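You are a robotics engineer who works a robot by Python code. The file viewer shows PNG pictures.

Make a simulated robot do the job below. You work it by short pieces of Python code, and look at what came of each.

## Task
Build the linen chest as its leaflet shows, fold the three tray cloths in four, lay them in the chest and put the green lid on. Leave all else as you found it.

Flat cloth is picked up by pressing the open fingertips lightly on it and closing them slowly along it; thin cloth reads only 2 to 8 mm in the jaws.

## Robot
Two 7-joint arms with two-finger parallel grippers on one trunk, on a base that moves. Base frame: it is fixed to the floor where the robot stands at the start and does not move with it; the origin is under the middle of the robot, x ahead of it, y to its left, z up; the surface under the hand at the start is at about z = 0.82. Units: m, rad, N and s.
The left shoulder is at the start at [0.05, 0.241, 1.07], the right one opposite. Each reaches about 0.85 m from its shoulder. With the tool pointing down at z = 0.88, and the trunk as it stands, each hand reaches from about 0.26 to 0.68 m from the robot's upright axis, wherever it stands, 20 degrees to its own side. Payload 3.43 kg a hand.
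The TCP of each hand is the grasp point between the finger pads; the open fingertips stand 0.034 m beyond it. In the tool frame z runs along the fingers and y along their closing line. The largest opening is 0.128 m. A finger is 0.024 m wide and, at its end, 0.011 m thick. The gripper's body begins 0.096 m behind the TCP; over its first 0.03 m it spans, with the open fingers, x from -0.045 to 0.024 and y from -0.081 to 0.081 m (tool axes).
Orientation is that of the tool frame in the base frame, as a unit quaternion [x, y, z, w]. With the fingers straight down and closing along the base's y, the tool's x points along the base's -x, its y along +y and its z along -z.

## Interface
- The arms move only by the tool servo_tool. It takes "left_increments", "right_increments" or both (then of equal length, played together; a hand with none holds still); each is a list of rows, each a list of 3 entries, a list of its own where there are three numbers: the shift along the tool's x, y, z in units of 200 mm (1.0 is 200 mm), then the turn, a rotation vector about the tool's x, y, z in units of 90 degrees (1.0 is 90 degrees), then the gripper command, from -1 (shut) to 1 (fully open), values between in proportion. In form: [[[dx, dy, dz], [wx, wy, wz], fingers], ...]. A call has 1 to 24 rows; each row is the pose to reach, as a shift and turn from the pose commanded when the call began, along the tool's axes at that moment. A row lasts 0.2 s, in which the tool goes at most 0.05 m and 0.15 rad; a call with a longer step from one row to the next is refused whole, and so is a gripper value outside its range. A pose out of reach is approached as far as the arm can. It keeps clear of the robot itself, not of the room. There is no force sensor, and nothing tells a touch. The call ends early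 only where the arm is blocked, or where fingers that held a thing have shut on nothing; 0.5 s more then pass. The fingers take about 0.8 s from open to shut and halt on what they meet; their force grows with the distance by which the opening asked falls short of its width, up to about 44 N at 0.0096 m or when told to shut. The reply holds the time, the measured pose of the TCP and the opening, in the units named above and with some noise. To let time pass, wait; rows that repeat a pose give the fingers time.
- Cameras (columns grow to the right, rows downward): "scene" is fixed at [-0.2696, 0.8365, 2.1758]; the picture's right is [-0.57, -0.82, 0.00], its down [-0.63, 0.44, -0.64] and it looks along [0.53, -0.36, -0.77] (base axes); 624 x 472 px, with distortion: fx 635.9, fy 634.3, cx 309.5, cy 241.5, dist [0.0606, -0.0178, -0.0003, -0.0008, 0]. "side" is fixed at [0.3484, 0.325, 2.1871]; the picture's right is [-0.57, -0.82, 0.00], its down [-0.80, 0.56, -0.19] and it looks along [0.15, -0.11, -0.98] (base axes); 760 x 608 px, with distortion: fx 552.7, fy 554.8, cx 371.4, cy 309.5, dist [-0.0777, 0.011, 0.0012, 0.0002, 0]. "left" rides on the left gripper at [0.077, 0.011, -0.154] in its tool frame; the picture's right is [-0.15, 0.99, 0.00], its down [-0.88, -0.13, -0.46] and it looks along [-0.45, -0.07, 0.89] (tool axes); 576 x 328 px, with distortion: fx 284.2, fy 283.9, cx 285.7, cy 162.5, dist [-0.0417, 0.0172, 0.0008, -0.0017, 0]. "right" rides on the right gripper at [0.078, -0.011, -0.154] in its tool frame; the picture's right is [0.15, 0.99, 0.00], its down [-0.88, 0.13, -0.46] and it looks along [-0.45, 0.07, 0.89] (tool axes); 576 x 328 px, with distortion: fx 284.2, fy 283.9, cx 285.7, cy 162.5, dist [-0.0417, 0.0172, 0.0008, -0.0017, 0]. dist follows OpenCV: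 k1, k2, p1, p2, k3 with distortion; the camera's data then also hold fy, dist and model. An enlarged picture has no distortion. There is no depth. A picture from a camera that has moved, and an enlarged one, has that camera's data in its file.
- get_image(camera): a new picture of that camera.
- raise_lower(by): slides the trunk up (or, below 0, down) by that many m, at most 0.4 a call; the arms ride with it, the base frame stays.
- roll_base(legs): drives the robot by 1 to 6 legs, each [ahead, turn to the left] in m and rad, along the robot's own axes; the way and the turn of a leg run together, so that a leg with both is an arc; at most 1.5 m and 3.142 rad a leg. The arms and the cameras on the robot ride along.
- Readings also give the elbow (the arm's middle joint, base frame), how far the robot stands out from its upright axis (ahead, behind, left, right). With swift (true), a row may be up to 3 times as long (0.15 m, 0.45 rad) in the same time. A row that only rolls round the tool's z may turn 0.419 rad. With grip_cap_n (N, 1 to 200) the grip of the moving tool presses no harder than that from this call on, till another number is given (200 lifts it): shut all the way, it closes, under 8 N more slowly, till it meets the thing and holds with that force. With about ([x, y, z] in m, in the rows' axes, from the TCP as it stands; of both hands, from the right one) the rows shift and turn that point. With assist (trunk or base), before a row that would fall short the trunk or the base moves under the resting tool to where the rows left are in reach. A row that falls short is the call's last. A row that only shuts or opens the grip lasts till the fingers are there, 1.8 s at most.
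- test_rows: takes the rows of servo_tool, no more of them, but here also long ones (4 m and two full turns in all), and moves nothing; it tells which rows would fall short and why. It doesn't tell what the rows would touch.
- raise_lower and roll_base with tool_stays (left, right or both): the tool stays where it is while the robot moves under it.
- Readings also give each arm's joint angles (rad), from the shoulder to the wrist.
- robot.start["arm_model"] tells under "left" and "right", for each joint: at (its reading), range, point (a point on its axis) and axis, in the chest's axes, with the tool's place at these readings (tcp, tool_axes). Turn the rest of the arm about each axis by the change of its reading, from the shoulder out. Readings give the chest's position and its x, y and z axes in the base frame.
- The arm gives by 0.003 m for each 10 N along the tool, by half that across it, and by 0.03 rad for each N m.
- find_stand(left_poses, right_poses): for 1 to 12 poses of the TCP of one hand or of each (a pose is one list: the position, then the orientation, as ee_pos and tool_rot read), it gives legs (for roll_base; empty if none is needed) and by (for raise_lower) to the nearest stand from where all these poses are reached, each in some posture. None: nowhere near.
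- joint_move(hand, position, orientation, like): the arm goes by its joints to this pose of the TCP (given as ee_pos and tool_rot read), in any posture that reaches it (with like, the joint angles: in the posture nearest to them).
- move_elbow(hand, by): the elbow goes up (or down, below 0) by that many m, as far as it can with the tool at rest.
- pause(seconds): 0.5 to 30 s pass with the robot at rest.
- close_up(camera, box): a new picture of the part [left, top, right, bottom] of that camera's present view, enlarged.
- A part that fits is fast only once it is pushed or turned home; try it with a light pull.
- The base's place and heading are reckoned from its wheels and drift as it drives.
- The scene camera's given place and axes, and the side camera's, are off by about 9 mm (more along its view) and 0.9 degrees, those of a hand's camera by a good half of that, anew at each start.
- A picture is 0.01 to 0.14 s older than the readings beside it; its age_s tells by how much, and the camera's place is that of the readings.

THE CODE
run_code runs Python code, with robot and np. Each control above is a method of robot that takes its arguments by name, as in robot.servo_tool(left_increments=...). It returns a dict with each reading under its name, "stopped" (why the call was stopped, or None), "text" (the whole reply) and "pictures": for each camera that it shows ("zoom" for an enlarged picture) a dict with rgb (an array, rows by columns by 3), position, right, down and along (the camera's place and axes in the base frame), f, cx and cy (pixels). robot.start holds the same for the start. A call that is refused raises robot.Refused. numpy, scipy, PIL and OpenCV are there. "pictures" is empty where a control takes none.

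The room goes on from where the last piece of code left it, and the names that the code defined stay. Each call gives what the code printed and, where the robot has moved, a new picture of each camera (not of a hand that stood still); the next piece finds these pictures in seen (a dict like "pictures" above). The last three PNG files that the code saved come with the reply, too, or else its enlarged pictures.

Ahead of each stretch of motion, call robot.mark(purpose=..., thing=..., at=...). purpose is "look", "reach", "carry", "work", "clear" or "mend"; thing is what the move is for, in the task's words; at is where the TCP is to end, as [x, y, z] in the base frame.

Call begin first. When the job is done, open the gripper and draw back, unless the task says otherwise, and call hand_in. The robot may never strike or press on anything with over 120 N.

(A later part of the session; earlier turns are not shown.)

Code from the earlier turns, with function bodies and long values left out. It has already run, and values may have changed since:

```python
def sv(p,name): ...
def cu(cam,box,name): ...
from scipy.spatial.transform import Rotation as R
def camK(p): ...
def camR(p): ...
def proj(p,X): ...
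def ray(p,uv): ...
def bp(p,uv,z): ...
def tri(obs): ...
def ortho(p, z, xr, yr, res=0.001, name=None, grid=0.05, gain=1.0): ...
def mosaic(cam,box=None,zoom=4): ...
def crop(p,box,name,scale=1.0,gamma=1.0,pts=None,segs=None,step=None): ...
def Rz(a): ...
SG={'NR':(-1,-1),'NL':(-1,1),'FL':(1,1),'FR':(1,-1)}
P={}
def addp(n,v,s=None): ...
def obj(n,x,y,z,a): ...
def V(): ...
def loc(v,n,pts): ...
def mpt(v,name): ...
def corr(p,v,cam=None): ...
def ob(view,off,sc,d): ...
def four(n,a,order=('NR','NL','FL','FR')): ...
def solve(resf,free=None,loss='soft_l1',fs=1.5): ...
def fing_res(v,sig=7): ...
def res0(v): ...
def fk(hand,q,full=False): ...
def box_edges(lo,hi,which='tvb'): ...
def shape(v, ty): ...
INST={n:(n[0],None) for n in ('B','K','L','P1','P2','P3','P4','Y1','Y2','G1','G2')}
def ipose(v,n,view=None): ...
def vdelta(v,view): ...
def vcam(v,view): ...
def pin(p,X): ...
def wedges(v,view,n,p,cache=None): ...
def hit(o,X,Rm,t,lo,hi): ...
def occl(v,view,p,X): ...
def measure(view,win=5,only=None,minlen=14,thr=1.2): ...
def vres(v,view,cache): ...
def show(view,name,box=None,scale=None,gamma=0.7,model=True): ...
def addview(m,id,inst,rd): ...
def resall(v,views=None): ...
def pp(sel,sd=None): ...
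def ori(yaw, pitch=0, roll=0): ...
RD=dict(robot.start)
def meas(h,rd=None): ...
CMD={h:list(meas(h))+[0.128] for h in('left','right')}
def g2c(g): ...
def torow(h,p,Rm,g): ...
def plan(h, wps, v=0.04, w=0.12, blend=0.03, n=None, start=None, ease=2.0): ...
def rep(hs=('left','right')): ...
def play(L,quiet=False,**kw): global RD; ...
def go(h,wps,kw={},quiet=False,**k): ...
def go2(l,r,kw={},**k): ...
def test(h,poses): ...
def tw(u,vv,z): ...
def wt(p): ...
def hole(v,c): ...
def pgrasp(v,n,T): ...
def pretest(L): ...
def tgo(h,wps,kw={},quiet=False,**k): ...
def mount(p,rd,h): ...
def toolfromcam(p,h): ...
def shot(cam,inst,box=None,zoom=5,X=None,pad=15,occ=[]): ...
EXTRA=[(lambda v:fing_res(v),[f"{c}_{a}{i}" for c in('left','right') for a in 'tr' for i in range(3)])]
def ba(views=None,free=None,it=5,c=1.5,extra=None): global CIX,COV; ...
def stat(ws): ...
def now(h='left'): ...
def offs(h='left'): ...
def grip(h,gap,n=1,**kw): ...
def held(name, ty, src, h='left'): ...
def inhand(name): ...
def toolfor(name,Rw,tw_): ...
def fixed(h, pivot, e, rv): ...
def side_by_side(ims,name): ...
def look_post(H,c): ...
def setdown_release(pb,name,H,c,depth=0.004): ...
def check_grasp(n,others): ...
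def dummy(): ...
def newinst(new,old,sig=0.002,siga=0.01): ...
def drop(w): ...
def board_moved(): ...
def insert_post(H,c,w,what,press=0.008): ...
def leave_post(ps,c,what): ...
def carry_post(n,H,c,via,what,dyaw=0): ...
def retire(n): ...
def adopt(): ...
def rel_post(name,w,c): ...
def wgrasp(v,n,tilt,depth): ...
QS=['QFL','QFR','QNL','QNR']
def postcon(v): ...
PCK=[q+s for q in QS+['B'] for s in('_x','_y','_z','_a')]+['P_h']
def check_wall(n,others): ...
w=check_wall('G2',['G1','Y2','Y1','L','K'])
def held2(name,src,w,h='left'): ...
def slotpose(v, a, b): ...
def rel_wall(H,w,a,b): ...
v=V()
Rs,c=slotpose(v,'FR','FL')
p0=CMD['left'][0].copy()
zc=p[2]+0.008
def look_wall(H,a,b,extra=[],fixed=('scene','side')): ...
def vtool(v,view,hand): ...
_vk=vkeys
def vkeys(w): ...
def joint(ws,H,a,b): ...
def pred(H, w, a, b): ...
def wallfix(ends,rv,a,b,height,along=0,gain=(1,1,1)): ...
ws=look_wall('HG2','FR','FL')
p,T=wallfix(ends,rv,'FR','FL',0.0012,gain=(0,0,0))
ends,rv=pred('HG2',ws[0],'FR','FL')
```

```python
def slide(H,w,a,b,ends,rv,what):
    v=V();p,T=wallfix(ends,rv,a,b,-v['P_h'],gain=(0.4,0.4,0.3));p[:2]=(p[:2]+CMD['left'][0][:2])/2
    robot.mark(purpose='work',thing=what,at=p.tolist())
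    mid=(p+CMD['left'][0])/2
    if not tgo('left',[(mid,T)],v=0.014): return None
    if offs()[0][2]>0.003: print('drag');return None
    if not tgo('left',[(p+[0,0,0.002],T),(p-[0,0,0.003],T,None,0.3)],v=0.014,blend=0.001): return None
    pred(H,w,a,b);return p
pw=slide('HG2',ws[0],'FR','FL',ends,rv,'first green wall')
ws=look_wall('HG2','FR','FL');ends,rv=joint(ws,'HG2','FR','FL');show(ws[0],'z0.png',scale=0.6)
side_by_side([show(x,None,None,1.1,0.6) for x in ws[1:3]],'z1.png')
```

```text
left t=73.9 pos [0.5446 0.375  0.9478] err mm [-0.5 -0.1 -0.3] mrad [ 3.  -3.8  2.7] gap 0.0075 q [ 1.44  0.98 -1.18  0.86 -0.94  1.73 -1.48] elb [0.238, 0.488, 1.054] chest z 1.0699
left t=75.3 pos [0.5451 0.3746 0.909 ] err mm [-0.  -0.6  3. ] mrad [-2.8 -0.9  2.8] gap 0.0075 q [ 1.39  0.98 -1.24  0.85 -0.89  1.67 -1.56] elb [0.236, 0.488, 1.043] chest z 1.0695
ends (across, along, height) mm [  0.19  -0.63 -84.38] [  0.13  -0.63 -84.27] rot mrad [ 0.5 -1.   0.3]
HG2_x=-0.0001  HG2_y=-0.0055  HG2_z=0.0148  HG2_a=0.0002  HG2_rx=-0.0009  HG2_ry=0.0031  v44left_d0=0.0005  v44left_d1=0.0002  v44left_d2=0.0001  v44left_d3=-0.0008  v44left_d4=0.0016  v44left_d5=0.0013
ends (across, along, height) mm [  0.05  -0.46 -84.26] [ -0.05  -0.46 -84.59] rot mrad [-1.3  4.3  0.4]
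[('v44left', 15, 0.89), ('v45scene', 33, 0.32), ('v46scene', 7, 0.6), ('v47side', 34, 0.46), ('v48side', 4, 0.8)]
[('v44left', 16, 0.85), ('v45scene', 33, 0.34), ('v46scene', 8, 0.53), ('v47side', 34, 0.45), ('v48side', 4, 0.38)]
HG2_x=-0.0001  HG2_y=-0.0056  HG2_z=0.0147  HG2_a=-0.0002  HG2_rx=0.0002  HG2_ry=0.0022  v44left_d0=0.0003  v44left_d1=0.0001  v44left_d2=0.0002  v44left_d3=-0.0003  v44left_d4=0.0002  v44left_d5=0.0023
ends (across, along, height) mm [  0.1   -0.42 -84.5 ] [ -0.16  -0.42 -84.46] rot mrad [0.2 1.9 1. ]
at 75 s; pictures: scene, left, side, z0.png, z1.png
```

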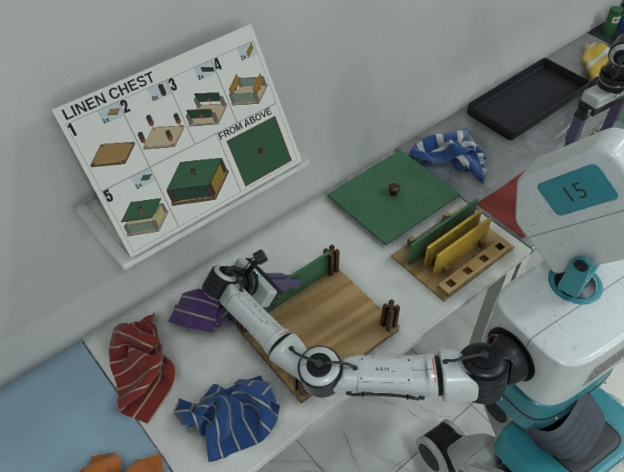

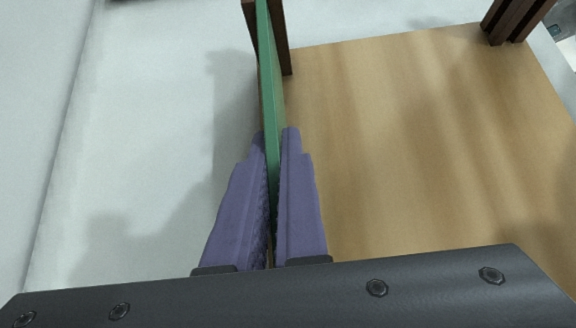

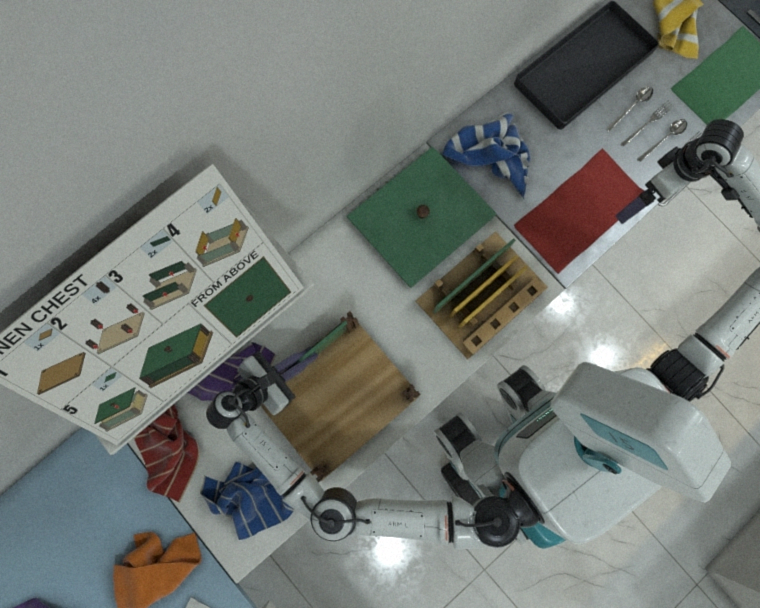

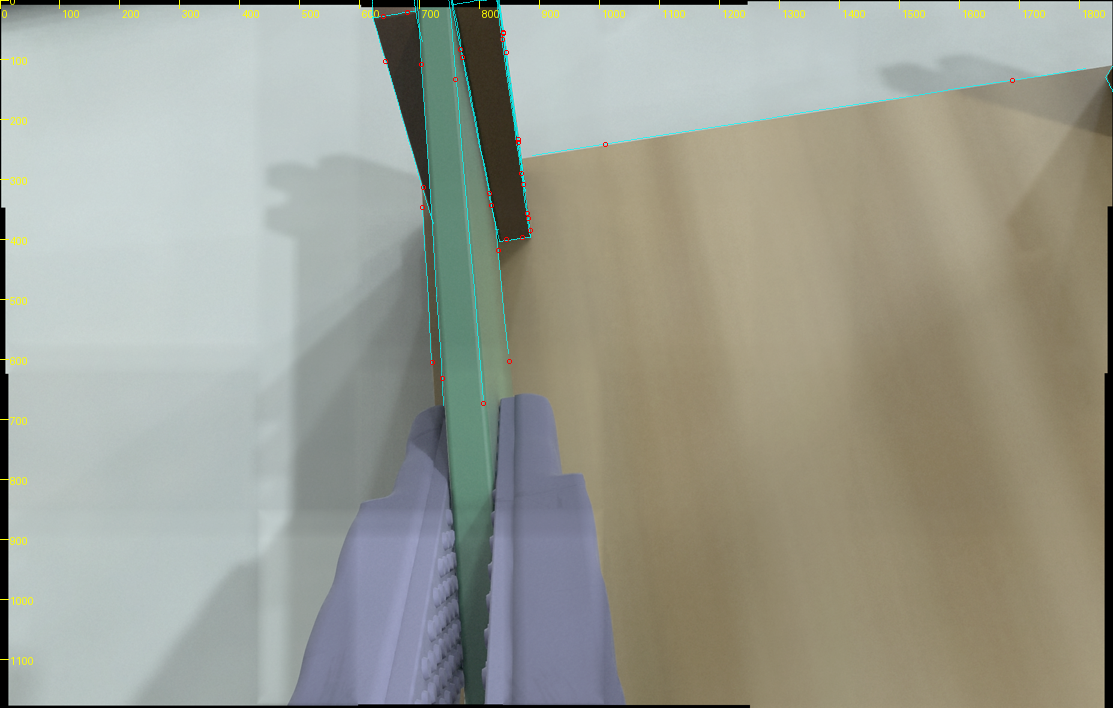

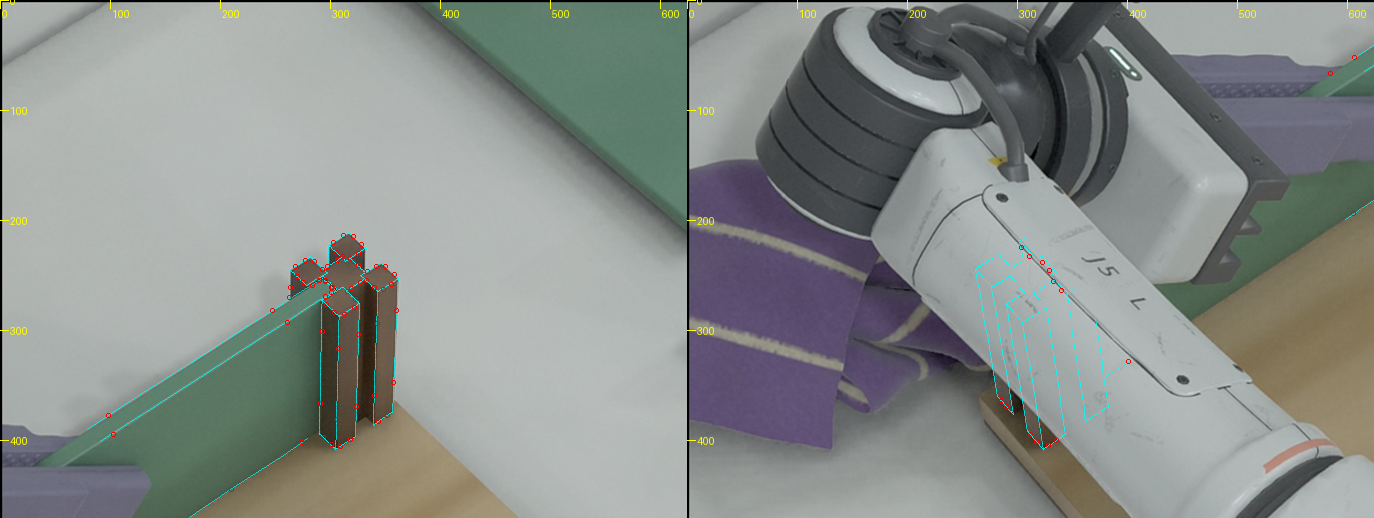

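```python
def leave_wall(pw,name,ty,a,b,what):
    robot.mark(purpose='clear',thing=what,at=(pw+[0,0,0.07]).tolist())
    play({'left':[(pw-[0,0,0.0005],CMD['left'][1],0.0),(pw-[0,0,0.0005],CMD['left'][1],0.017)]},quiet=True)
    v=V();Rs,c=slotpose(v,a,b);INST[name]=(ty,None);obj(name,c[0],c[1],c[2]-0.0006,np.arctan2(Rs[1,0],Rs[0,0]))
leave_wall(pw,'WF','G','FR','FL','first green wall')
v=V();g,Tw=wgrasp(v,'G1',40,0.014)
robot.mark(purpose='reach',thing='second green wall',at=g.tolist())
tgo('left',[(pw+[0,0,0.068],None,None,0.7),(g+[0,0.03,0.082],Tw,0.016),(g+[0,0,0.05],Tw,None,0.6),(g+[0.0002,0.0002,0],Tw,None,0.5)],blend=0.015)
w=check_wall('G1',['Y2','Y1','L','K']);show(w,'z0.png',scale=0.5)
```

```text
left t=80.5 pos [ 0.4791 -0.0754  0.8951] err mm [-0.  -0.9  0. ] mrad [-0.1  1.8 -2.1] gap 0.0173 q [ 1.53  0.42 -1.5   1.64 -1.4   0.95 -0.32] elb [0.341, 0.349, 1.061] chest z 1.0701
in tool [ 0.0126  0.0002 -0.0085] normal [-0.0013 -1.     -0.0019]
v49left_d0=-0.0000  v49left_d1=-0.0005  v49left_d2=-0.0000  v49left_d3=-0.0029  v49left_d4=-0.0012  v49left_d5=0.0006
[('v49left', 15, 0.78)]
at 80 s; pictures: scene, left, side, z0.png
```

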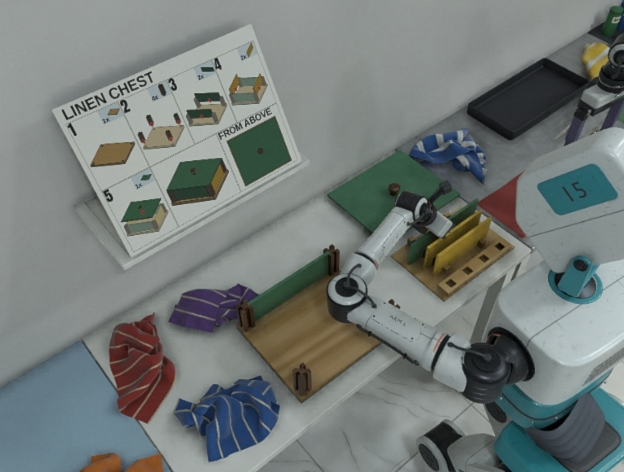

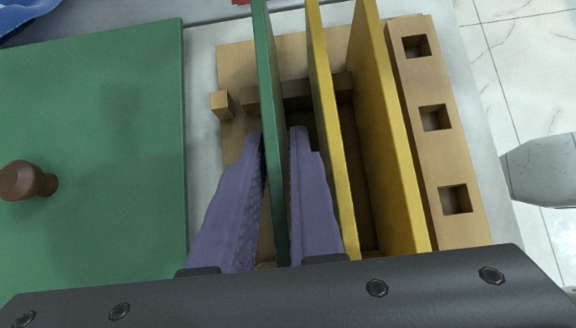

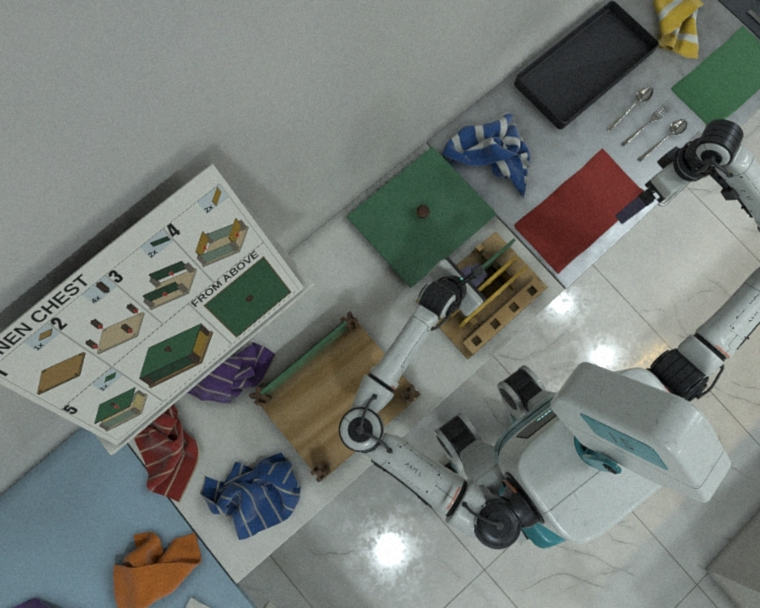

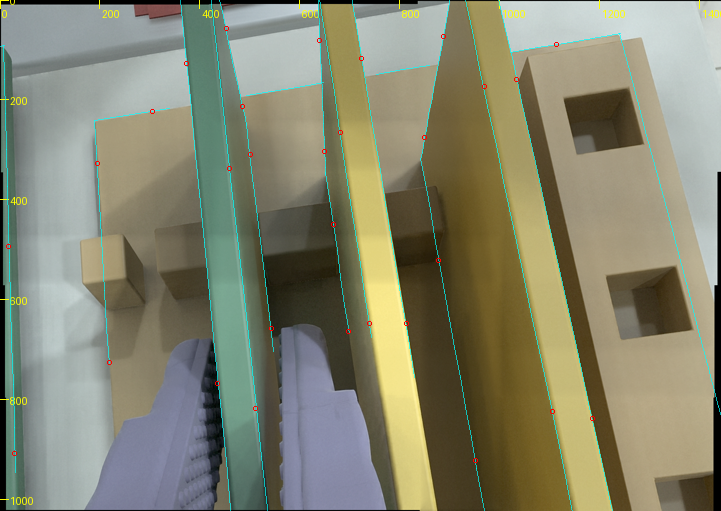

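```python
WALLS=['WF']
def remeasure():
    old=V()
    v=V();cor=[mpt(v,'B.'+c)+[0,0,z] for c in SG for z in(0,0.09)]
    a=drop(shot('side',['B']+QS+WALLS,X=cor,zoom=6,pad=5));b=drop(shot('scene',['B']+QS+WALLS,X=cor,zoom=6,pad=5))
    fr=lambda k:k.split('_')[0] in['B']+QS+WALLS and k.split('_')[1] in('x','y','a') or(k.split('_')[0] in WALLS and k[-1]=='z')
    for k in P:
        if '_' in k and fr(k): P[k][2]=P[k][0];P[k][1]=0.01 if k[-1]=='a' else 0.001
    for win in(4,2.5):
        measure(a,win);measure(b,win);ba([a,b],free=fr,it=3,extra=[(postcon,PCK)])
    v=V();stat([a,b]);print({n:[round(float(v[n+s]-old[n+s])*1e3,2) for s in(('_x','_y','_a')+(('_z',) if n in WALLS else()))] for n in['B']+QS+WALLS});return a,b
for n in['B']+QS: retire(n)
EXTRA[:]=EXTRA[:1]
a,b=remeasure()
def carry_wall(n,H,w,a,b,via,what):
    grip('left',0.0,quiet=True);held2(H,n,w);v=V()
    Rs,c=slotpose(v,a,b);p,T=toolfor(H,Rs,c+[0,0,v['W_h']+0.004])
    robot.mark(purpose='carry',thing=what,at=(p-[0,0,0.088]).tolist())
    p0=CMD['left'][0].copy();zc=p[2]+0.012
    tgo('left',[(p0+[0,0,0.045],None,None,0.6),([p0[0],p0[1]+0.02,zc],None)]+[([q[0],q[1],zc],Tq) for q,Tq in via]+[([p[0],p[1]-0.003,zc],T),(p,T,None,0.25)],blend=0.02)
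    ws=look_wall(H,a,b);ends,rv=joint(ws,H,a,b)
    side_by_side([show(x,None,None,0.6,0.6) for x in ws[1:5]],'z1.png');show(ws[0],'z0.png',scale=0.5);return ws,ends,rv
ws,ends,rv=carry_wall('G1','HG1',w,'NR','NL',[],'second green wall')
```

```text
[('v50side', 135, 0.39), ('v51scene', 111, 0.26)]
{'B': [-0.04, -0.04, -0.09], 'QFL': [0.08, -0.03, 2.98], 'QFR': [-0.01, -0.08, 5.26], 'QNL': [-0.02, -0.02, -1.8], 'QNR': [-0.09, 0.0, 0.96], 'WF': [0.1, -0.44, 1.21, 0.1]}
left t=85.1 pos [0.3262 0.3555 0.9968] err mm [-0.3  0.4 -0. ] mrad [-1.   0.4 -1.9] gap 0.0075 q [ 1.51  1.69 -1.16  1.89 -0.78  1.63 -1.13] elb [0.033, 0.551, 1.078] chest z 1.069
HG1_x=-0.0003  HG1_y=-0.0041  HG1_z=0.0148  HG1_a=-0.0021  HG1_rx=-0.0004  HG1_ry=0.0025  v52left_d0=0.0005  v52left_d1=0.0001  v52left_d2=0.0006  v52left_d3=-0.0023  v52left_d4=-0.0000  v52left_d5=-0.0009
ends (across, along, height) mm [-0.7   1.61  4.4 ] [0.7  1.6  3.55] rot mrad [-3.3  3.3 -5.5]
[('v52left', 32, 0.44), ('v53scene', 27, 0.23), ('v54scene', 6, 0.26), ('v55side', 29, 0.44), ('v56side', 2, 1.94)]
[('v52left', 32, 0.5), ('v53scene', 28, 0.2), ('v54scene', 7, 0.27), ('v55side', 29, 0.43), ('v56side', 2, 0.44)]
HG1_x=-0.0003  HG1_y=-0.0044  HG1_z=0.0148  HG1_a=-0.0022  HG1_rx=-0.0004  HG1_ry=0.0016  v52left_d0=0.0005  v52left_d1=-0.0002  v52left_d2=0.0005  v52left_d3=-0.0013  v52left_d4=-0.0004  v52left_d5=-0.0005
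ends (across, along, height) mm [-0.65  1.17  4.21] [0.68 1.17 3.64] rot mrad [-2.2  2.  -5.2]
at 85 s; pictures: scene, left, side, z1.png, z0.png
```

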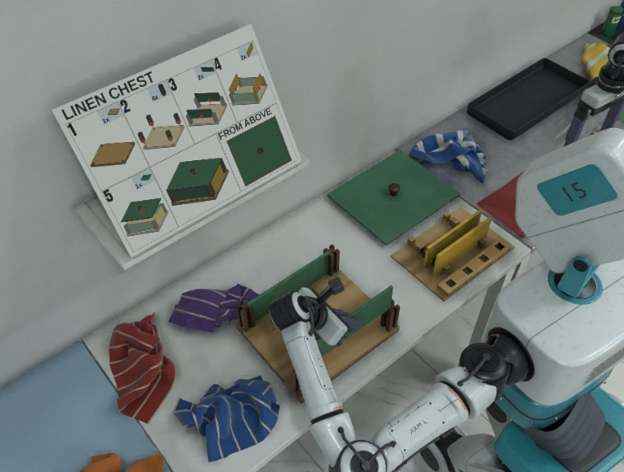

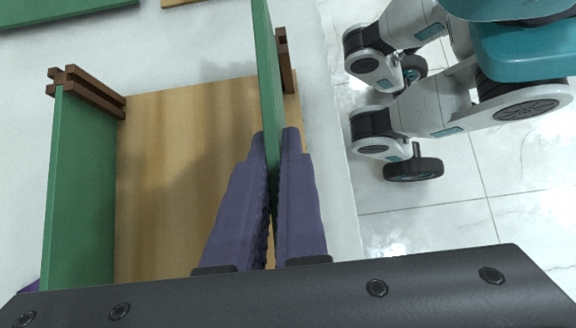

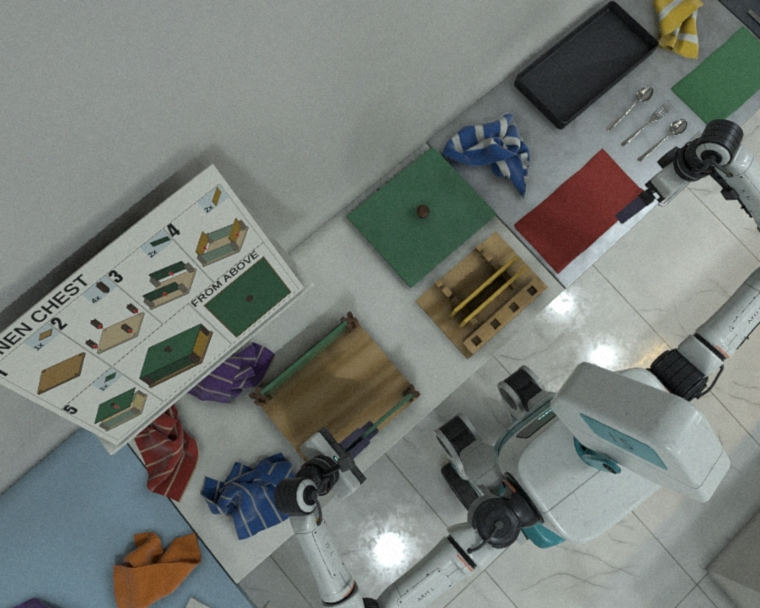

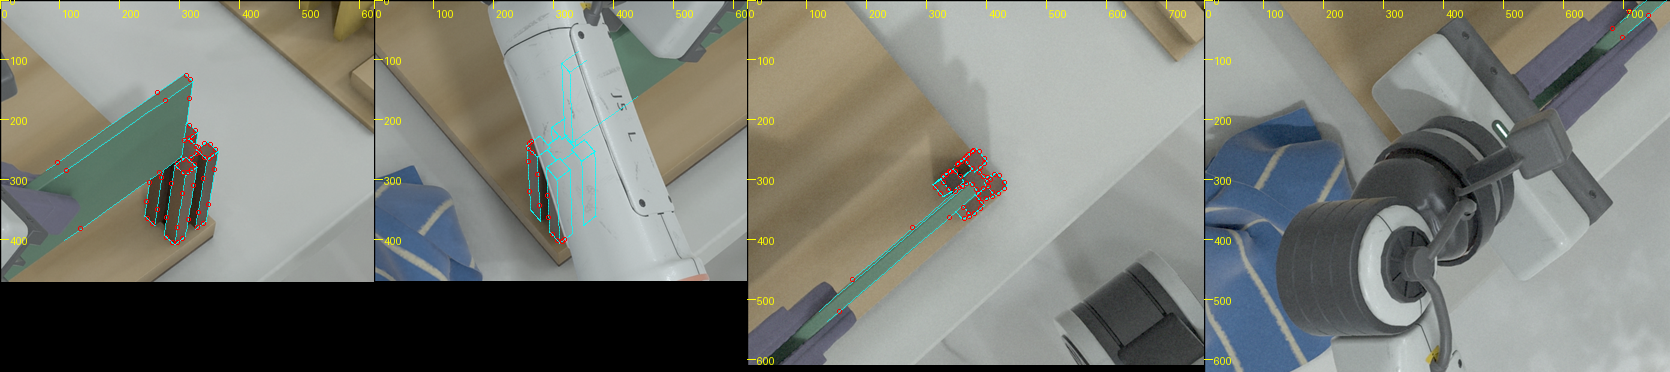

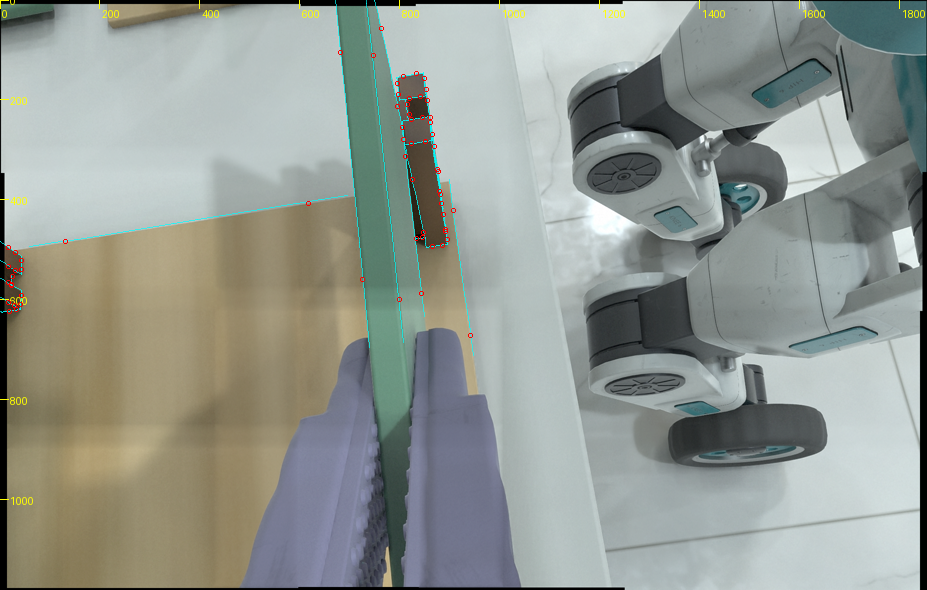

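```python
def align_enter(H,ws,a,b,ends,rv,tol=0.00042):
    h=[0.002,0.0013,0.001,0.001]
    for i in range(4):
        lat=max(abs(ends[0][0]),abs(ends[1][0]));al=abs(ends[0][1])
        if lat<tol and al<0.00045: break
        if i>0 and abs(rv[2])<0.002 and lat<0.0008 and al<0.0009: break
        p,T=wallfix(ends,rv,a,b,h[i],gain=(0,0,0.7 if abs(rv[2])>0.0018 else 0))
        play({'left':[(p,T,0.0)]},quiet=True)
        ws=look_wall(H,a,b);ends,rv=joint(ws,H,a,b)
    else: return ws,ends,rv,False
    p,T=wallfix(ends,rv,a,b,0.0012,gain=(0,0,0))
    p=p*[.8,.8,1]+CMD['left'][0]*[.2,.2,0]
    play({'left':[(p-[0,0,z],T,0.0) for z in(0,0.002,0.0045,0.007)]});ends,rv=pred(H,ws[0],a,b)
    return ws,ends,rv,max(ends[0][2],ends[1][2])<-0.003
ws,ends,rv,ok=align_enter('HG1',ws,'NR','NL',ends,rv);print(ok);dummy()
```

```text
HG1_x=-0.0003  HG1_y=-0.0041  HG1_z=0.0148  HG1_a=-0.0023  HG1_rx=-0.0004  HG1_ry=0.0024  v57left_d0=0.0010  v57left_d1=0.0004  v57left_d2=0.0006  v57left_d3=-0.0026  v57left_d4=0.0011  v57left_d5=-0.0019
ends (across, along, height) mm [1.09 0.33 2.32] [0.56 0.33 1.8 ] rot mrad [-2.1  4.2  2.1]
[('v57left', 33, 0.56), ('v58scene', 28, 0.24), ('v59scene', 7, 0.31), ('v60side', 31, 0.48), ('v61side', 2, 2.42)]
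[('v57left', 33, 0.52), ('v58scene', 28, 0.21), ('v59scene', 8, 0.34), ('v60side', 31, 0.44), ('v61side', 2, 0.53)]
HG1_x=-0.0003  HG1_y=-0.0043  HG1_z=0.0147  HG1_a=-0.0023  HG1_rx=-0.0001  HG1_ry=0.0015  v57left_d0=0.0006  v57left_d1=-0.0001  v57left_d2=0.0003  v57left_d3=-0.0012  v57left_d4=-0.0005  v57left_d5=-0.0007
ends (across, along, height) mm [ 1.04 -0.24  1.76] [ 0.17 -0.24  1.63] rot mrad [-0.5  1.6  3.4]
HG1_x=-0.0003  HG1_y=-0.0041  HG1_z=0.0148  HG1_a=-0.0024  HG1_rx=-0.0004  HG1_ry=0.0023  v62left_d0=0.0011  v62left_d1=0.0004  v62left_d2=0.0006  v62left_d3=-0.0024  v62left_d4=0.0014  v62left_d5=-0.0014
ends (across, along, height) mm [0.55 0.92 1.95] [-0.21  0.92  1.41] rot mrad [-2.1  3.4  3. ]
[('v62left', 33, 0.62), ('v63scene', 28, 0.31), ('v64scene', 7, 0.32), ('v65side', 30, 0.45), ('v66side', 2, 2.9)]
[('v62left', 33, 0.57), ('v63scene', 28, 0.21), ('v64scene', 8, 0.37), ('v65side', 32, 0.42), ('v66side', 2, 0.86)]
HG1_x=-0.0004  HG1_y=-0.0043  HG1_z=0.0148  HG1_a=-0.0023  HG1_rx=0.0001  HG1_ry=0.0015  v62left_d0=0.0007  v62left_d1=-0.0001  v62left_d2=0.0003  v62left_d3=-0.0009  v62left_d4=-0.0005  v62left_d5=-0.0001
ends (across, along, height) mm [0.48 0.36 1.42] [-0.64  0.36  1.36] rot mrad [-0.2  0.7  4.4]
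HG1_x=-0.0003  HG1_y=-0.0041  HG1_z=0.0148  HG1_a=-0.0024  HG1_rx=-0.0005  HG1_ry=0.0022  v67left_d0=0.0007  v67left_d1=0.0002  v67left_d2=0.0003  v67left_d3=-0.0017  v67left_d4=-0.0003  v67left_d5=0.0001
ends (across, along, height) mm [-1.28  0.01  1.22] [-0.12  0.    0.9 ] rot mrad [-1.3  1.8 -4.5]
[('v67left', 33, 0.68), ('v68scene', 27, 0.26), ('v69scene', 8, 0.33), ('v70side', 31, 0.44), ('v71side', 2, 2.48)]
[('v67left', 33, 0.69), ('v68scene', 28, 0.24), ('v69scene', 8, 0.33), ('v70side', 31, 0.42), ('v71side', 3, 1.73)]
HG1_x=-0.0004  HG1_y=-0.0042  HG1_z=0.0148  HG1_a=-0.0023  HG1_rx=-0.0003  HG1_ry=0.0015  v67left_d0=0.0006  v67left_d1=-0.0000  v67left_d2=0.0002  v67left_d3=-0.0008  v67left_d4=-0.0010  v67left_d5=0.0007
ends (across, along, height) mm [-1.26 -0.24  1.06] [-0.3  -0.24  0.99] rot mrad [-0.3  0.2 -3.8]
HG1_x=-0.0003  HG1_y=-0.0041  HG1_z=0.0148  HG1_a=-0.0024  HG1_rx=-0.0004  HG1_ry=0.0022  v72left_d0=0.0004  v72left_d1=0.0003  v72left_d2=0.0004  v72left_d3=-0.0021  v72left_d4=-0.0007  v72left_d5=-0.0010
ends (across, along, height) mm [-0.08 -0.05  1.02] [ 1.43 -0.06  0.46] rot mrad [-2.2  2.2 -5.9]
[('v72left', 32, 0.59), ('v73scene', 28, 0.27), ('v74scene', 8, 0.4), ('v75side', 32, 0.45), ('v76side', 2, 1.39)]
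[('v72left', 32, 0.64), ('v73scene', 28, 0.23), ('v74scene', 8, 0.38), ('v75side', 31, 0.45), ('v76side', 3, 1.39)]
HG1_x=-0.0003  HG1_y=-0.0043  HG1_z=0.0147  HG1_a=-0.0024  HG1_rx=-0.0001  HG1_ry=0.0014  v72left_d0=0.0003  v72left_d1=0.0000  v72left_d2=0.0003  v72left_d3=-0.0011  v72left_d4=-0.0010  v72left_d5=-0.0006
ends (across, along, height) mm [-0.02 -0.43  0.79] [ 1.37 -0.44  0.5 ] rot mrad [-1.1  1.  -5.5]
False
at 87 s; pictures: scene, left, side, d.png
```

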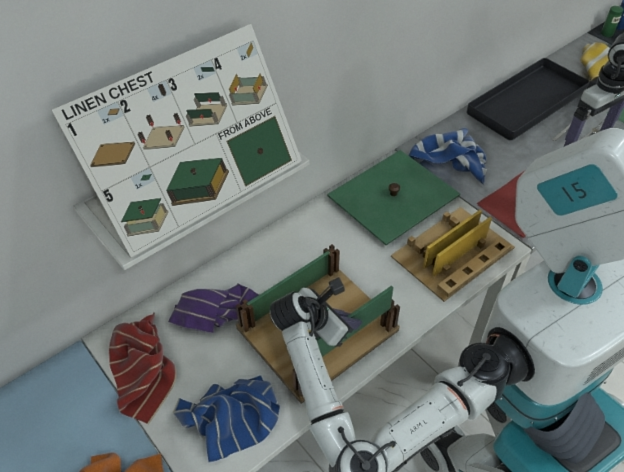

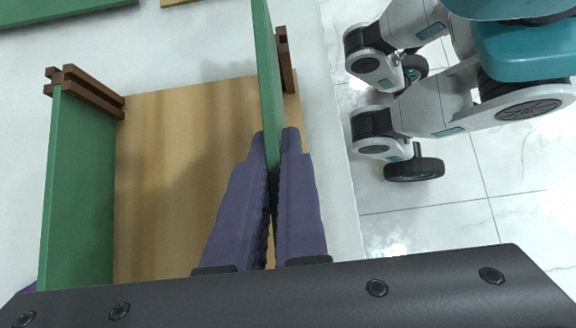

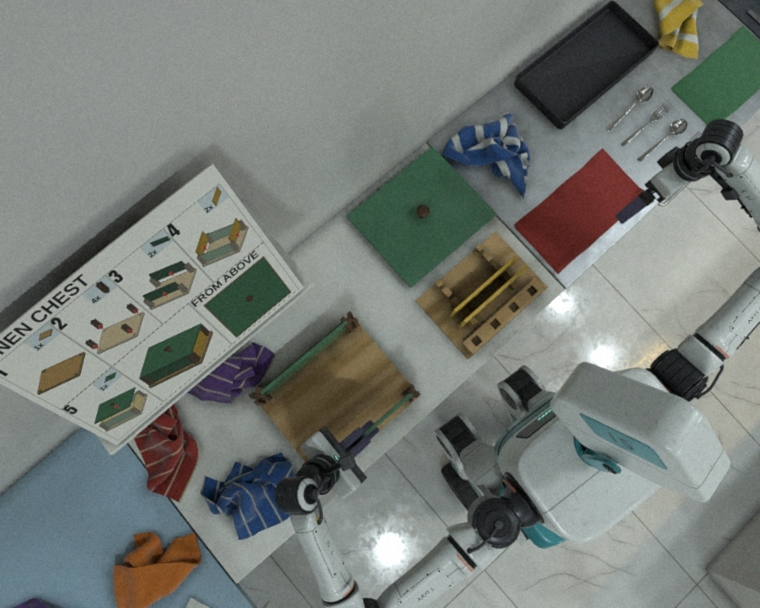

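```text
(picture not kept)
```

```python
dp,dR=offs();print(dp,R.from_matrix(dR).as_rotvec(),RD['left_joint angles'])
v=V();Rs,c=slotpose(v,'NR','NL')
p,T=fixed('left',c,Rs@[0.00055,-0.0003,-0.0002],[0,0,-0.0024])
play({'left':[(p,T,0.0)]});print(RD['left_joint angles']);ends,rv=pred('HG1',ws[0],'NR','NL')
dp,dR=offs();print(dp,R.from_matrix(dR).as_rotvec())
```

```text
[ 0.0003  0.0009 -0.001 ] [ 0.0002  0.0005 -0.0033] [1.501, 1.688, -1.162, 1.897, -0.789, 1.62, -1.127]
left t=87.7 pos [0.3256 0.3543 0.9944] err mm [-0.6 -0.1  0.1] mrad [-1.   0.7  3.8] gap 0.0075 q [ 1.5   1.7  -1.16  1.9  -0.79  1.62 -1.12] elb [0.03, 0.551, 1.078] chest z 1.069
[1.501, 1.695, -1.161, 1.902, -0.789, 1.616, -1.121]
ends (across, along, height) mm [-0.11  0.31  1.53] [-1.14  0.31  1.33] rot mrad [-0.8  0.8  4.1]
[-0.0006  0.0013 -0.0004] [0.0005 0.0004 0.0038]
at 88 s; pictures: scene, side
```

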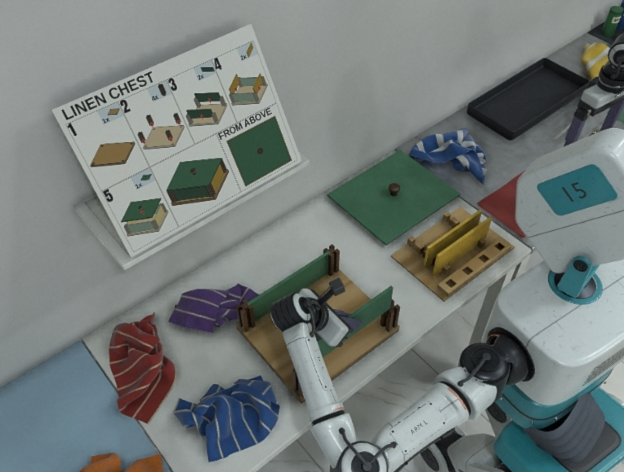

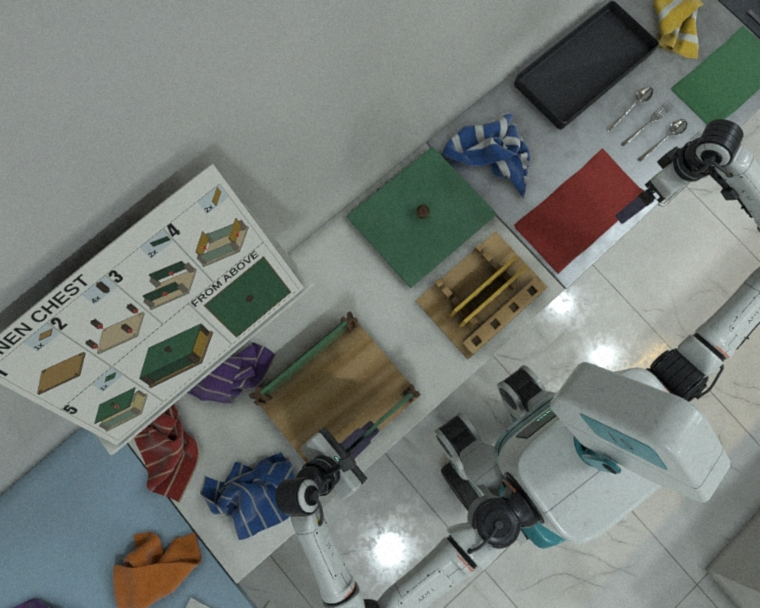

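```python
m=(ends[0]+ends[1])/2
p,T=fixed('left',c,Rs@[m[0],m[1],0],[0,0,rv[2]])
Tb=Rz(-0.006)@T
play({'left':[(p+Rs@[0.0008,-0.0004,0.003],Tb,0.0)]*2+[(p,T,0.0)]});print(RD['left_joint angles']);ends,rv=pred('HG1',ws[0],'NR','NL')
dp,dR=offs();print(dp,R.from_matrix(dR).as_rotvec())
```

```text
left t=88.5 pos [0.3264 0.3539 0.994 ] err mm [-0.5 -0.2 -0.3] mrad [-1.   1.4  1.6] gap 0.0075 q [ 1.5   1.69 -1.16  1.9  -0.79  1.62 -1.13] elb [0.032, 0.551, 1.078] chest z 1.069
[1.497, 1.691, -1.159, 1.899, -0.789, 1.618, -1.126]
ends (across, along, height) mm [ 0.03 -0.05  1.11] [ 0.38 -0.05  0.79] rot mrad [-1.3  0.5 -1.4]
[-0.0004  0.0013 -0.0009] [0.0001 0.     0.0024]
at 89 s; pictures: scene, side
```

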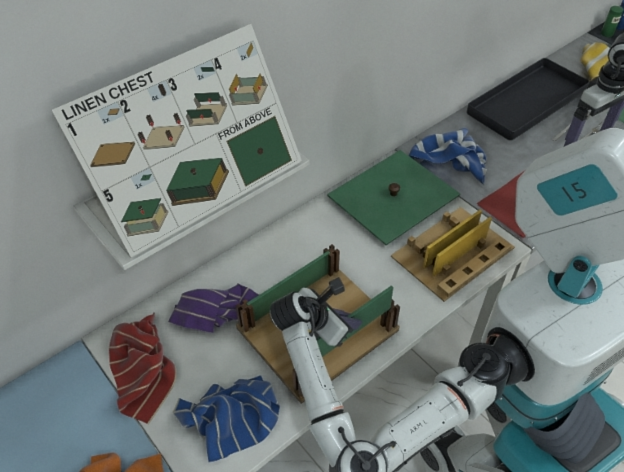

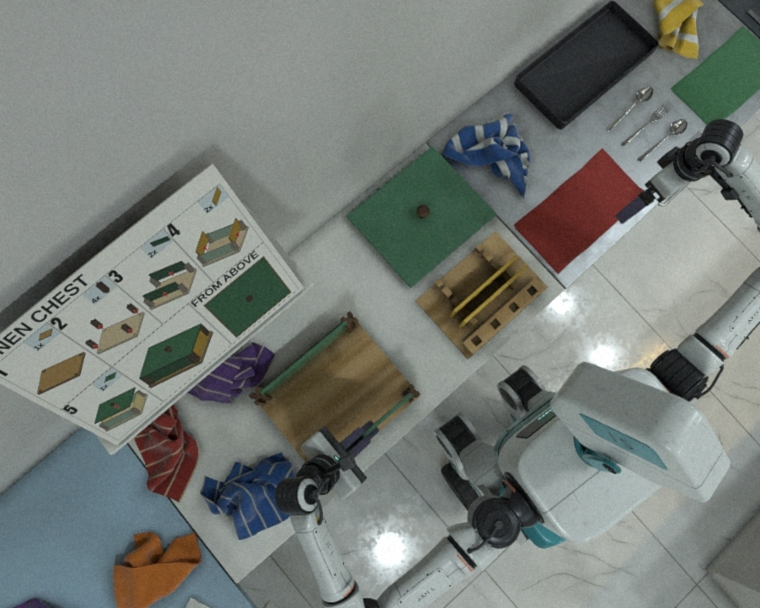

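```python
p,T=CMD['left'][0].copy(),CMD['left'][1]
play({'left':[(p-Rs@[0.00015,0,z],Rz(0.0008)@T,0.0) for z in(0.002,0.0045,0.007)]});ends,rv=pred('HG1',ws[0],'NR','NL')
if max(ends[0][2],ends[1][2])<-0.003:
    pw=slide('HG1',ws[0],'NR','NL',ends,rv,'second green wall')
    ws=look_wall('HG1','NR','NL');ends,rv=joint(ws,'HG1','NR','NL')
    side_by_side([show(x,None,None,0.6,0.6) for x in ws[1:4]],'z1.png')
```

```text
left t=89.5 pos [0.3268 0.3537 0.9875] err mm [ 0.  -0.4  0.2] mrad [-0.1  0.6  2.7] gap 0.0075 q [ 1.49  1.7  -1.17  1.91 -0.79  1.6  -1.14] elb [0.03, 0.551, 1.079] chest z 1.069
ends (across, along, height) mm [ 0.16 -0.25 -5.67] [ 0.46 -0.25 -5.87] rot mrad [-0.8  0.8 -1.2]
left t=90.8 pos [0.3264 0.3536 0.9476] err mm [-0.3 -0.5 -0.2] mrad [-0.5  0.9  2.3] gap 0.0075 q [ 1.49  1.73 -1.31  1.94 -0.83  1.51 -1.23] elb [0.02, 0.55, 1.076] chest z 1.0687
left t=92.1 pos [0.3264 0.3536 0.9091] err mm [-0.2 -0.6  3.7] mrad [ 0.2 -2.2  1.9] gap 0.0075 q [ 1.43  1.75 -1.38  1.96 -0.86  1.4  -1.31] elb [0.016, 0.55, 1.078] chest z 1.0689
ends (across, along, height) mm [  0.02  -0.35 -83.94] [  0.45  -0.35 -83.85] rot mrad [ 0.3 -1.2 -1.7]
HG1_x=-0.0002  HG1_y=-0.0042  HG1_z=0.0149  HG1_a=-0.0034  HG1_rx=-0.0012  HG1_ry=0.0023  v77left_d0=0.0003  v77left_d1=0.0006  v77left_d2=0.0007  v77left_d3=-0.0019  v77left_d4=-0.0016  v77left_d5=-0.0007
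ends (across, along, height) mm [ -0.04   0.26 -83.16] [  0.67   0.25 -83.54] rot mrad [-1.5 -0.8 -2.8]
[('v77left', 15, 1.02), ('v78scene', 33, 0.38), ('v79scene', 6, 0.67), ('v80side', 31, 0.51), ('v81side', 3, 1.36)]
[('v77left', 15, 1.2), ('v78scene', 33, 0.37), ('v79scene', 6, 0.53), ('v80side', 31, 0.5), ('v81side', 4, 0.85)]
HG1_x=-0.0002  HG1_y=-0.0044  HG1_z=0.0147  HG1_a=-0.0037  HG1_rx=-0.0013  HG1_ry=0.0016  v77left_d0=0.0003  v77left_d1=0.0002  v77left_d2=0.0002  v77left_d3=-0.0011  v77left_d4=-0.0017  v77left_d5=-0.0005
ends (across, along, height) mm [  0.04  -0.37 -83.87] [  0.77  -0.37 -84.1 ] rot mrad [-0.9 -1.6 -2.9]
at 92 s; pictures: scene, left, side, z1.png
```

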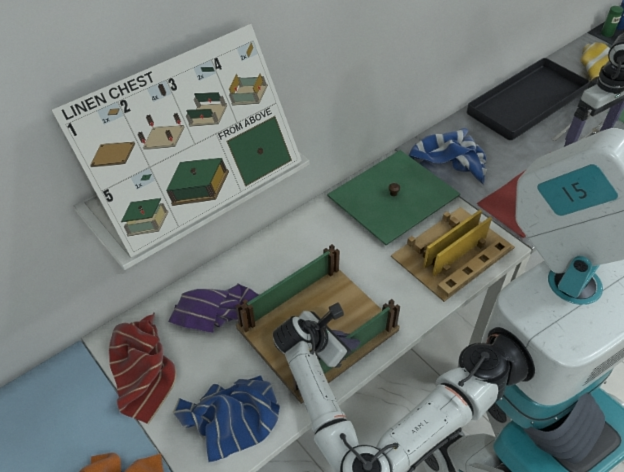

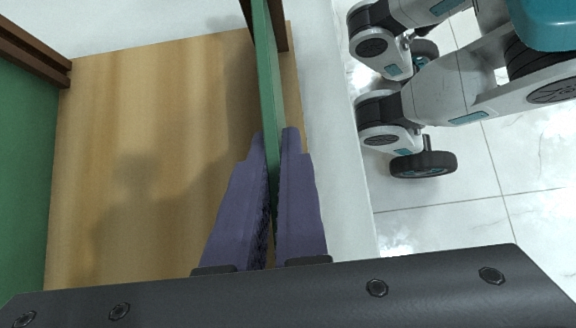

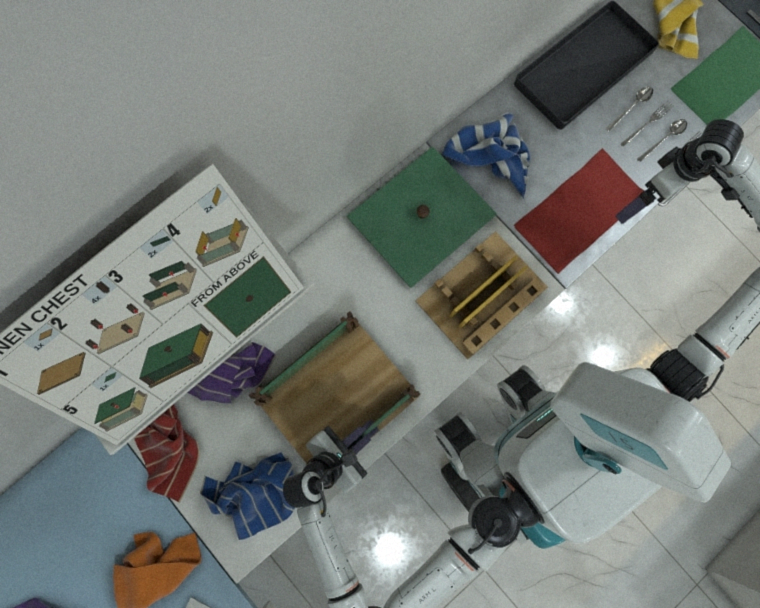

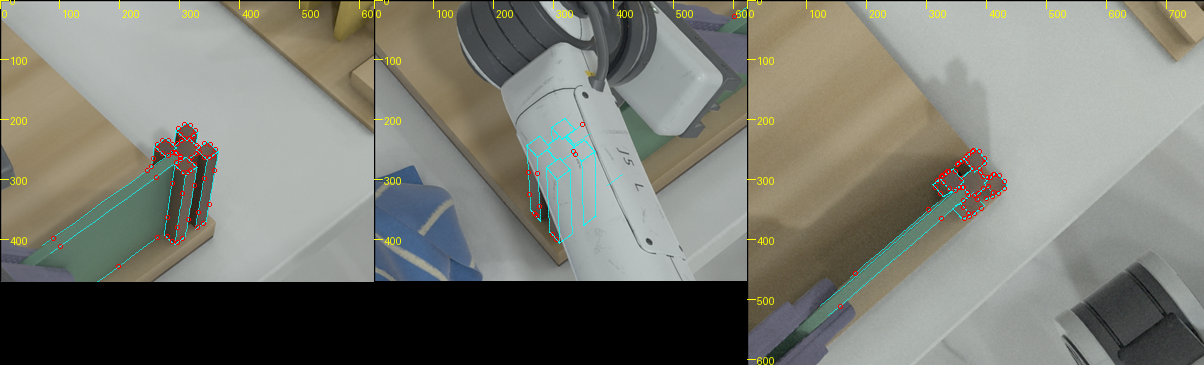

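```python
leave_wall(pw,'WN','G','NR','NL','second green wall');WALLS.append('WN')
v=V();g,Tw=wgrasp(v,'Y2',-8,0.006)
robot.mark(purpose='reach',thing='first yellow wall',at=g.tolist())
tgo('left',[(pw+[0,0,0.068],None,None,0.7),(g+[0,0.03,0.078],Tw,0.016),(g+[0,0,0.05],Tw,None,0.6),(g,Tw,None,0.5)],blend=0.015)
def check_wall(n,others):
    w=drop(shot('left',[n]+others,[180,0,460,250]));fr=lambda k:k.startswith(w['id'])
    measure(w,8);ba([w],free=fr,it=3);measure(w,3);ba([w],free=fr,it=2);v=V();T,tc=vtool(v,w,'left');Rm,t=ipose(v,n);print('in tool',T.T@(t-tc),'normal',T.T@Rm[:,0]);pp(fr);stat([w]);return w
w=check_wall('Y2',['Y1','L','K']);show(w,'z0.png',scale=0.5)
a,b=remeasure()
```

```text
left t=97.3 pos [ 0.4453 -0.0832  0.9031] err mm [-0.2 -0.3  0. ] mrad [-1.   4.2 -1.2] gap 0.0173 q [ 1.8  -0.18 -1.66  1.11 -1.34  1.7  -0.19] elb [0.344, 0.166, 1.136] chest z 1.0704
in tool [-0.0017  0.0001 -0.0063] normal [-0.0006 -1.     -0.0016]
v82left_d0=0.0001  v82left_d1=-0.0004  v82left_d2=-0.0004  v82left_d3=-0.0001  v82left_d4=-0.0015  v82left_d5=0.0001
[('v82left', 8, 0.84)]
[('v83side', 133, 0.37), ('v84scene', 135, 0.25)]
{'B': [0.09, 0.09, -0.27], 'QFL': [-0.01, 0.01, -1.43], 'QFR': [0.0, -0.04, 1.54], 'QNL': [0.11, -0.05, 2.52], 'QNR': [0.02, -0.17, -0.19], 'WF': [-0.06, -0.03, 0.14, 0.1], 'WN': [0.29, -0.52, 0.32, 0.32]}
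at 97 s; pictures: scene, left, side, z0.png
```

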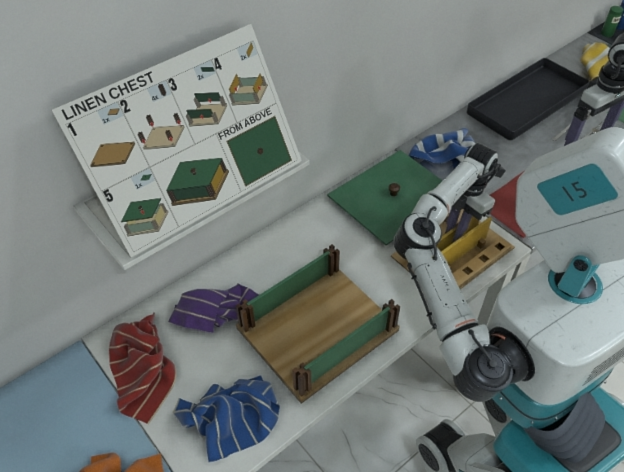

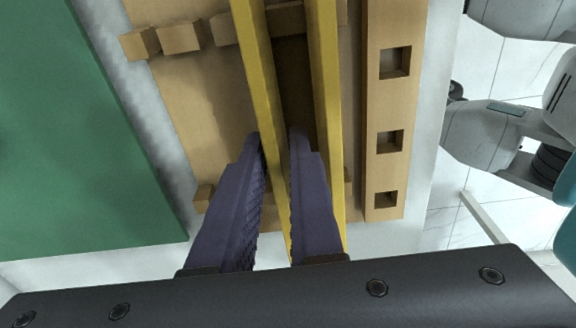

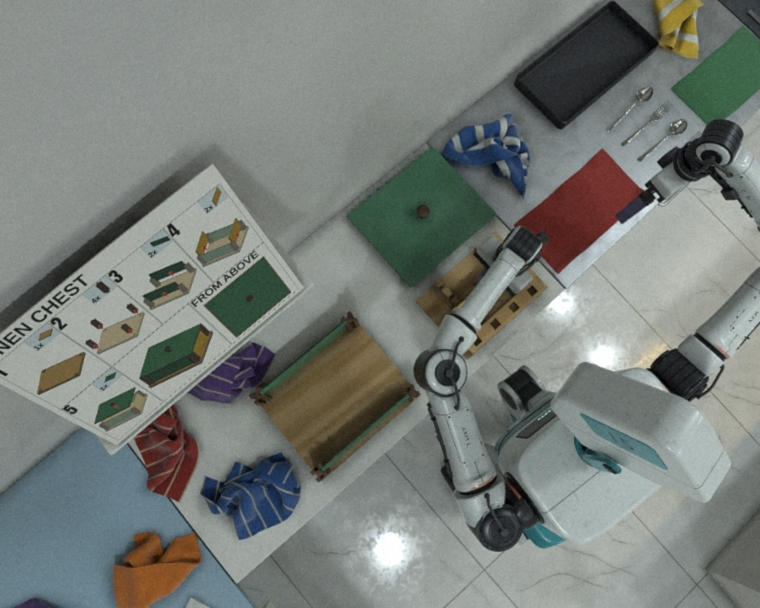

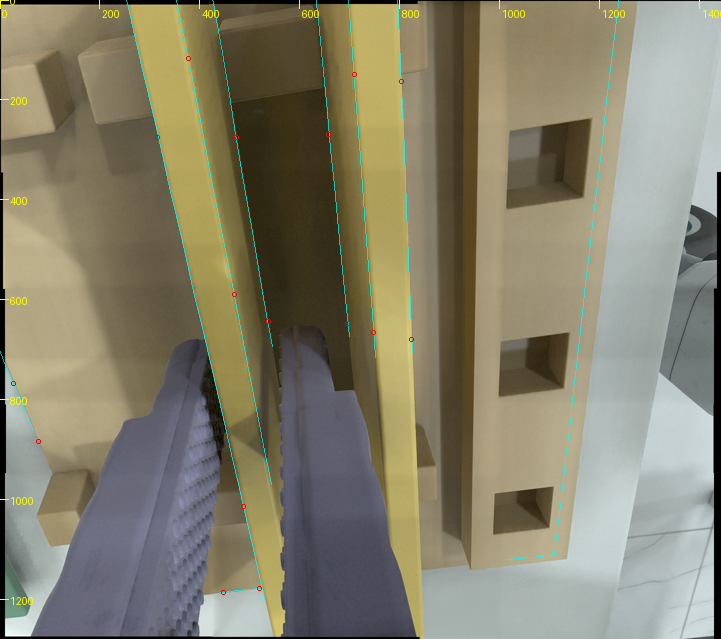

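```python
def look_wall(H,a,b,extra=[],fixed=('scene','side')):
    v=V();w=shot('left',[H,'B']+QS+WALLS,[60,0,520,250]);ws=[w]
    for cam in fixed:
        for c in(a,b):
            t=ipose(v,'Q'+c)[1];ws.append(drop(shot(cam,[H,'Q'+c],X=[t,t+[0,0,.09],t-[0,0,.08]],zoom=6,pad=10,occ=WALLS)))
    drop(w);fr=lambda k:k.startswith(w['id']) or k[:len(H)+1]==H+'_'
    measure(w,8);ba([w],free=fr,it=3);measure(w,3);ba([w],free=fr,it=2);rel_wall(H,w,a,b)
    for x in ws[1:]:
        x['tools']['left']=w['tools']['left'];x['tid']=w['id'];measure(x,4)
    return ws
def carry_y(n,H,w,a,b,what):
    grip('left',0.0,quiet=True);held2(H,n,w);v=V();T0=CMD['left'][1]
    Rs,c=slotpose(v,a,b);p,T=toolfor(H,Rs,c+[0,0,v['W_h']+0.009])
    robot.mark(purpose='carry',thing=what,at=(p-[0,0,0.093]).tolist())
    p0=CMD['left'][0].copy();zc=p[2]+0.014
    tgo('left',[(p0+[0,0,0.045],None,None,0.6),([p0[0],p0[1]+0.02,zc],Rz(-0.05)@T0),([p[0],p[1]-0.002,zc],Rz(0.03)@T),(p,Rz(0.009)@T,None,0.25)],blend=0.015)
    ws=look_wall(H,a,b);ends,rv=joint(ws,H,a,b)
    side_by_side([show(x,None,None,0.6,0.6) for x in ws[1:5]],'z1.png');show(ws[0],'z0.png',scale=0.5);return ws,ends,rv
ws,ends,rv=carry_y('Y2','HY2',w,'NL','FL','first yellow wall')
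```

```text
left t=102.7 pos [0.4224 0.4955 1.0101] err mm [-0.9  0.2  0.1] mrad [ 3.2 -0.6  3.1] gap 0.0071 q [ 2.09  1.36 -1.62  1.59 -1.5   1.89 -2.81] elb [0.125, 0.54, 1.111] chest z 1.0693
ends (across, along, height) mm [-0.05 -0.54  9.48] [-2.09 -0.55  9.08] rot mrad [-2.  5. 10.]
[('v85left', 28, 0.72), ('v86scene', 1, 0.23), ('v87scene', 9, 0.24), ('v88side', 27, 0.48), ('v89side', 24, 0.34)]
HY2_x=-0.0003  HY2_y=0.0008  HY2_z=0.0064  HY2_a=-0.0004  HY2_rx=0.0005  HY2_ry=0.0033  v85left_d0=0.0004  v85left_d1=0.0002  v85left_d2=-0.0000  v85left_d3=-0.0015  v85left_d4=0.0002  v85left_d5=-0.0002
ends (across, along, height) mm [-0.07 -0.35  8.83] [-2.13 -0.36  8.74] rot mrad [-0.5  4.7 10.1]
at 103 s; pictures: scene, left, side, z1.png, z0.png
```

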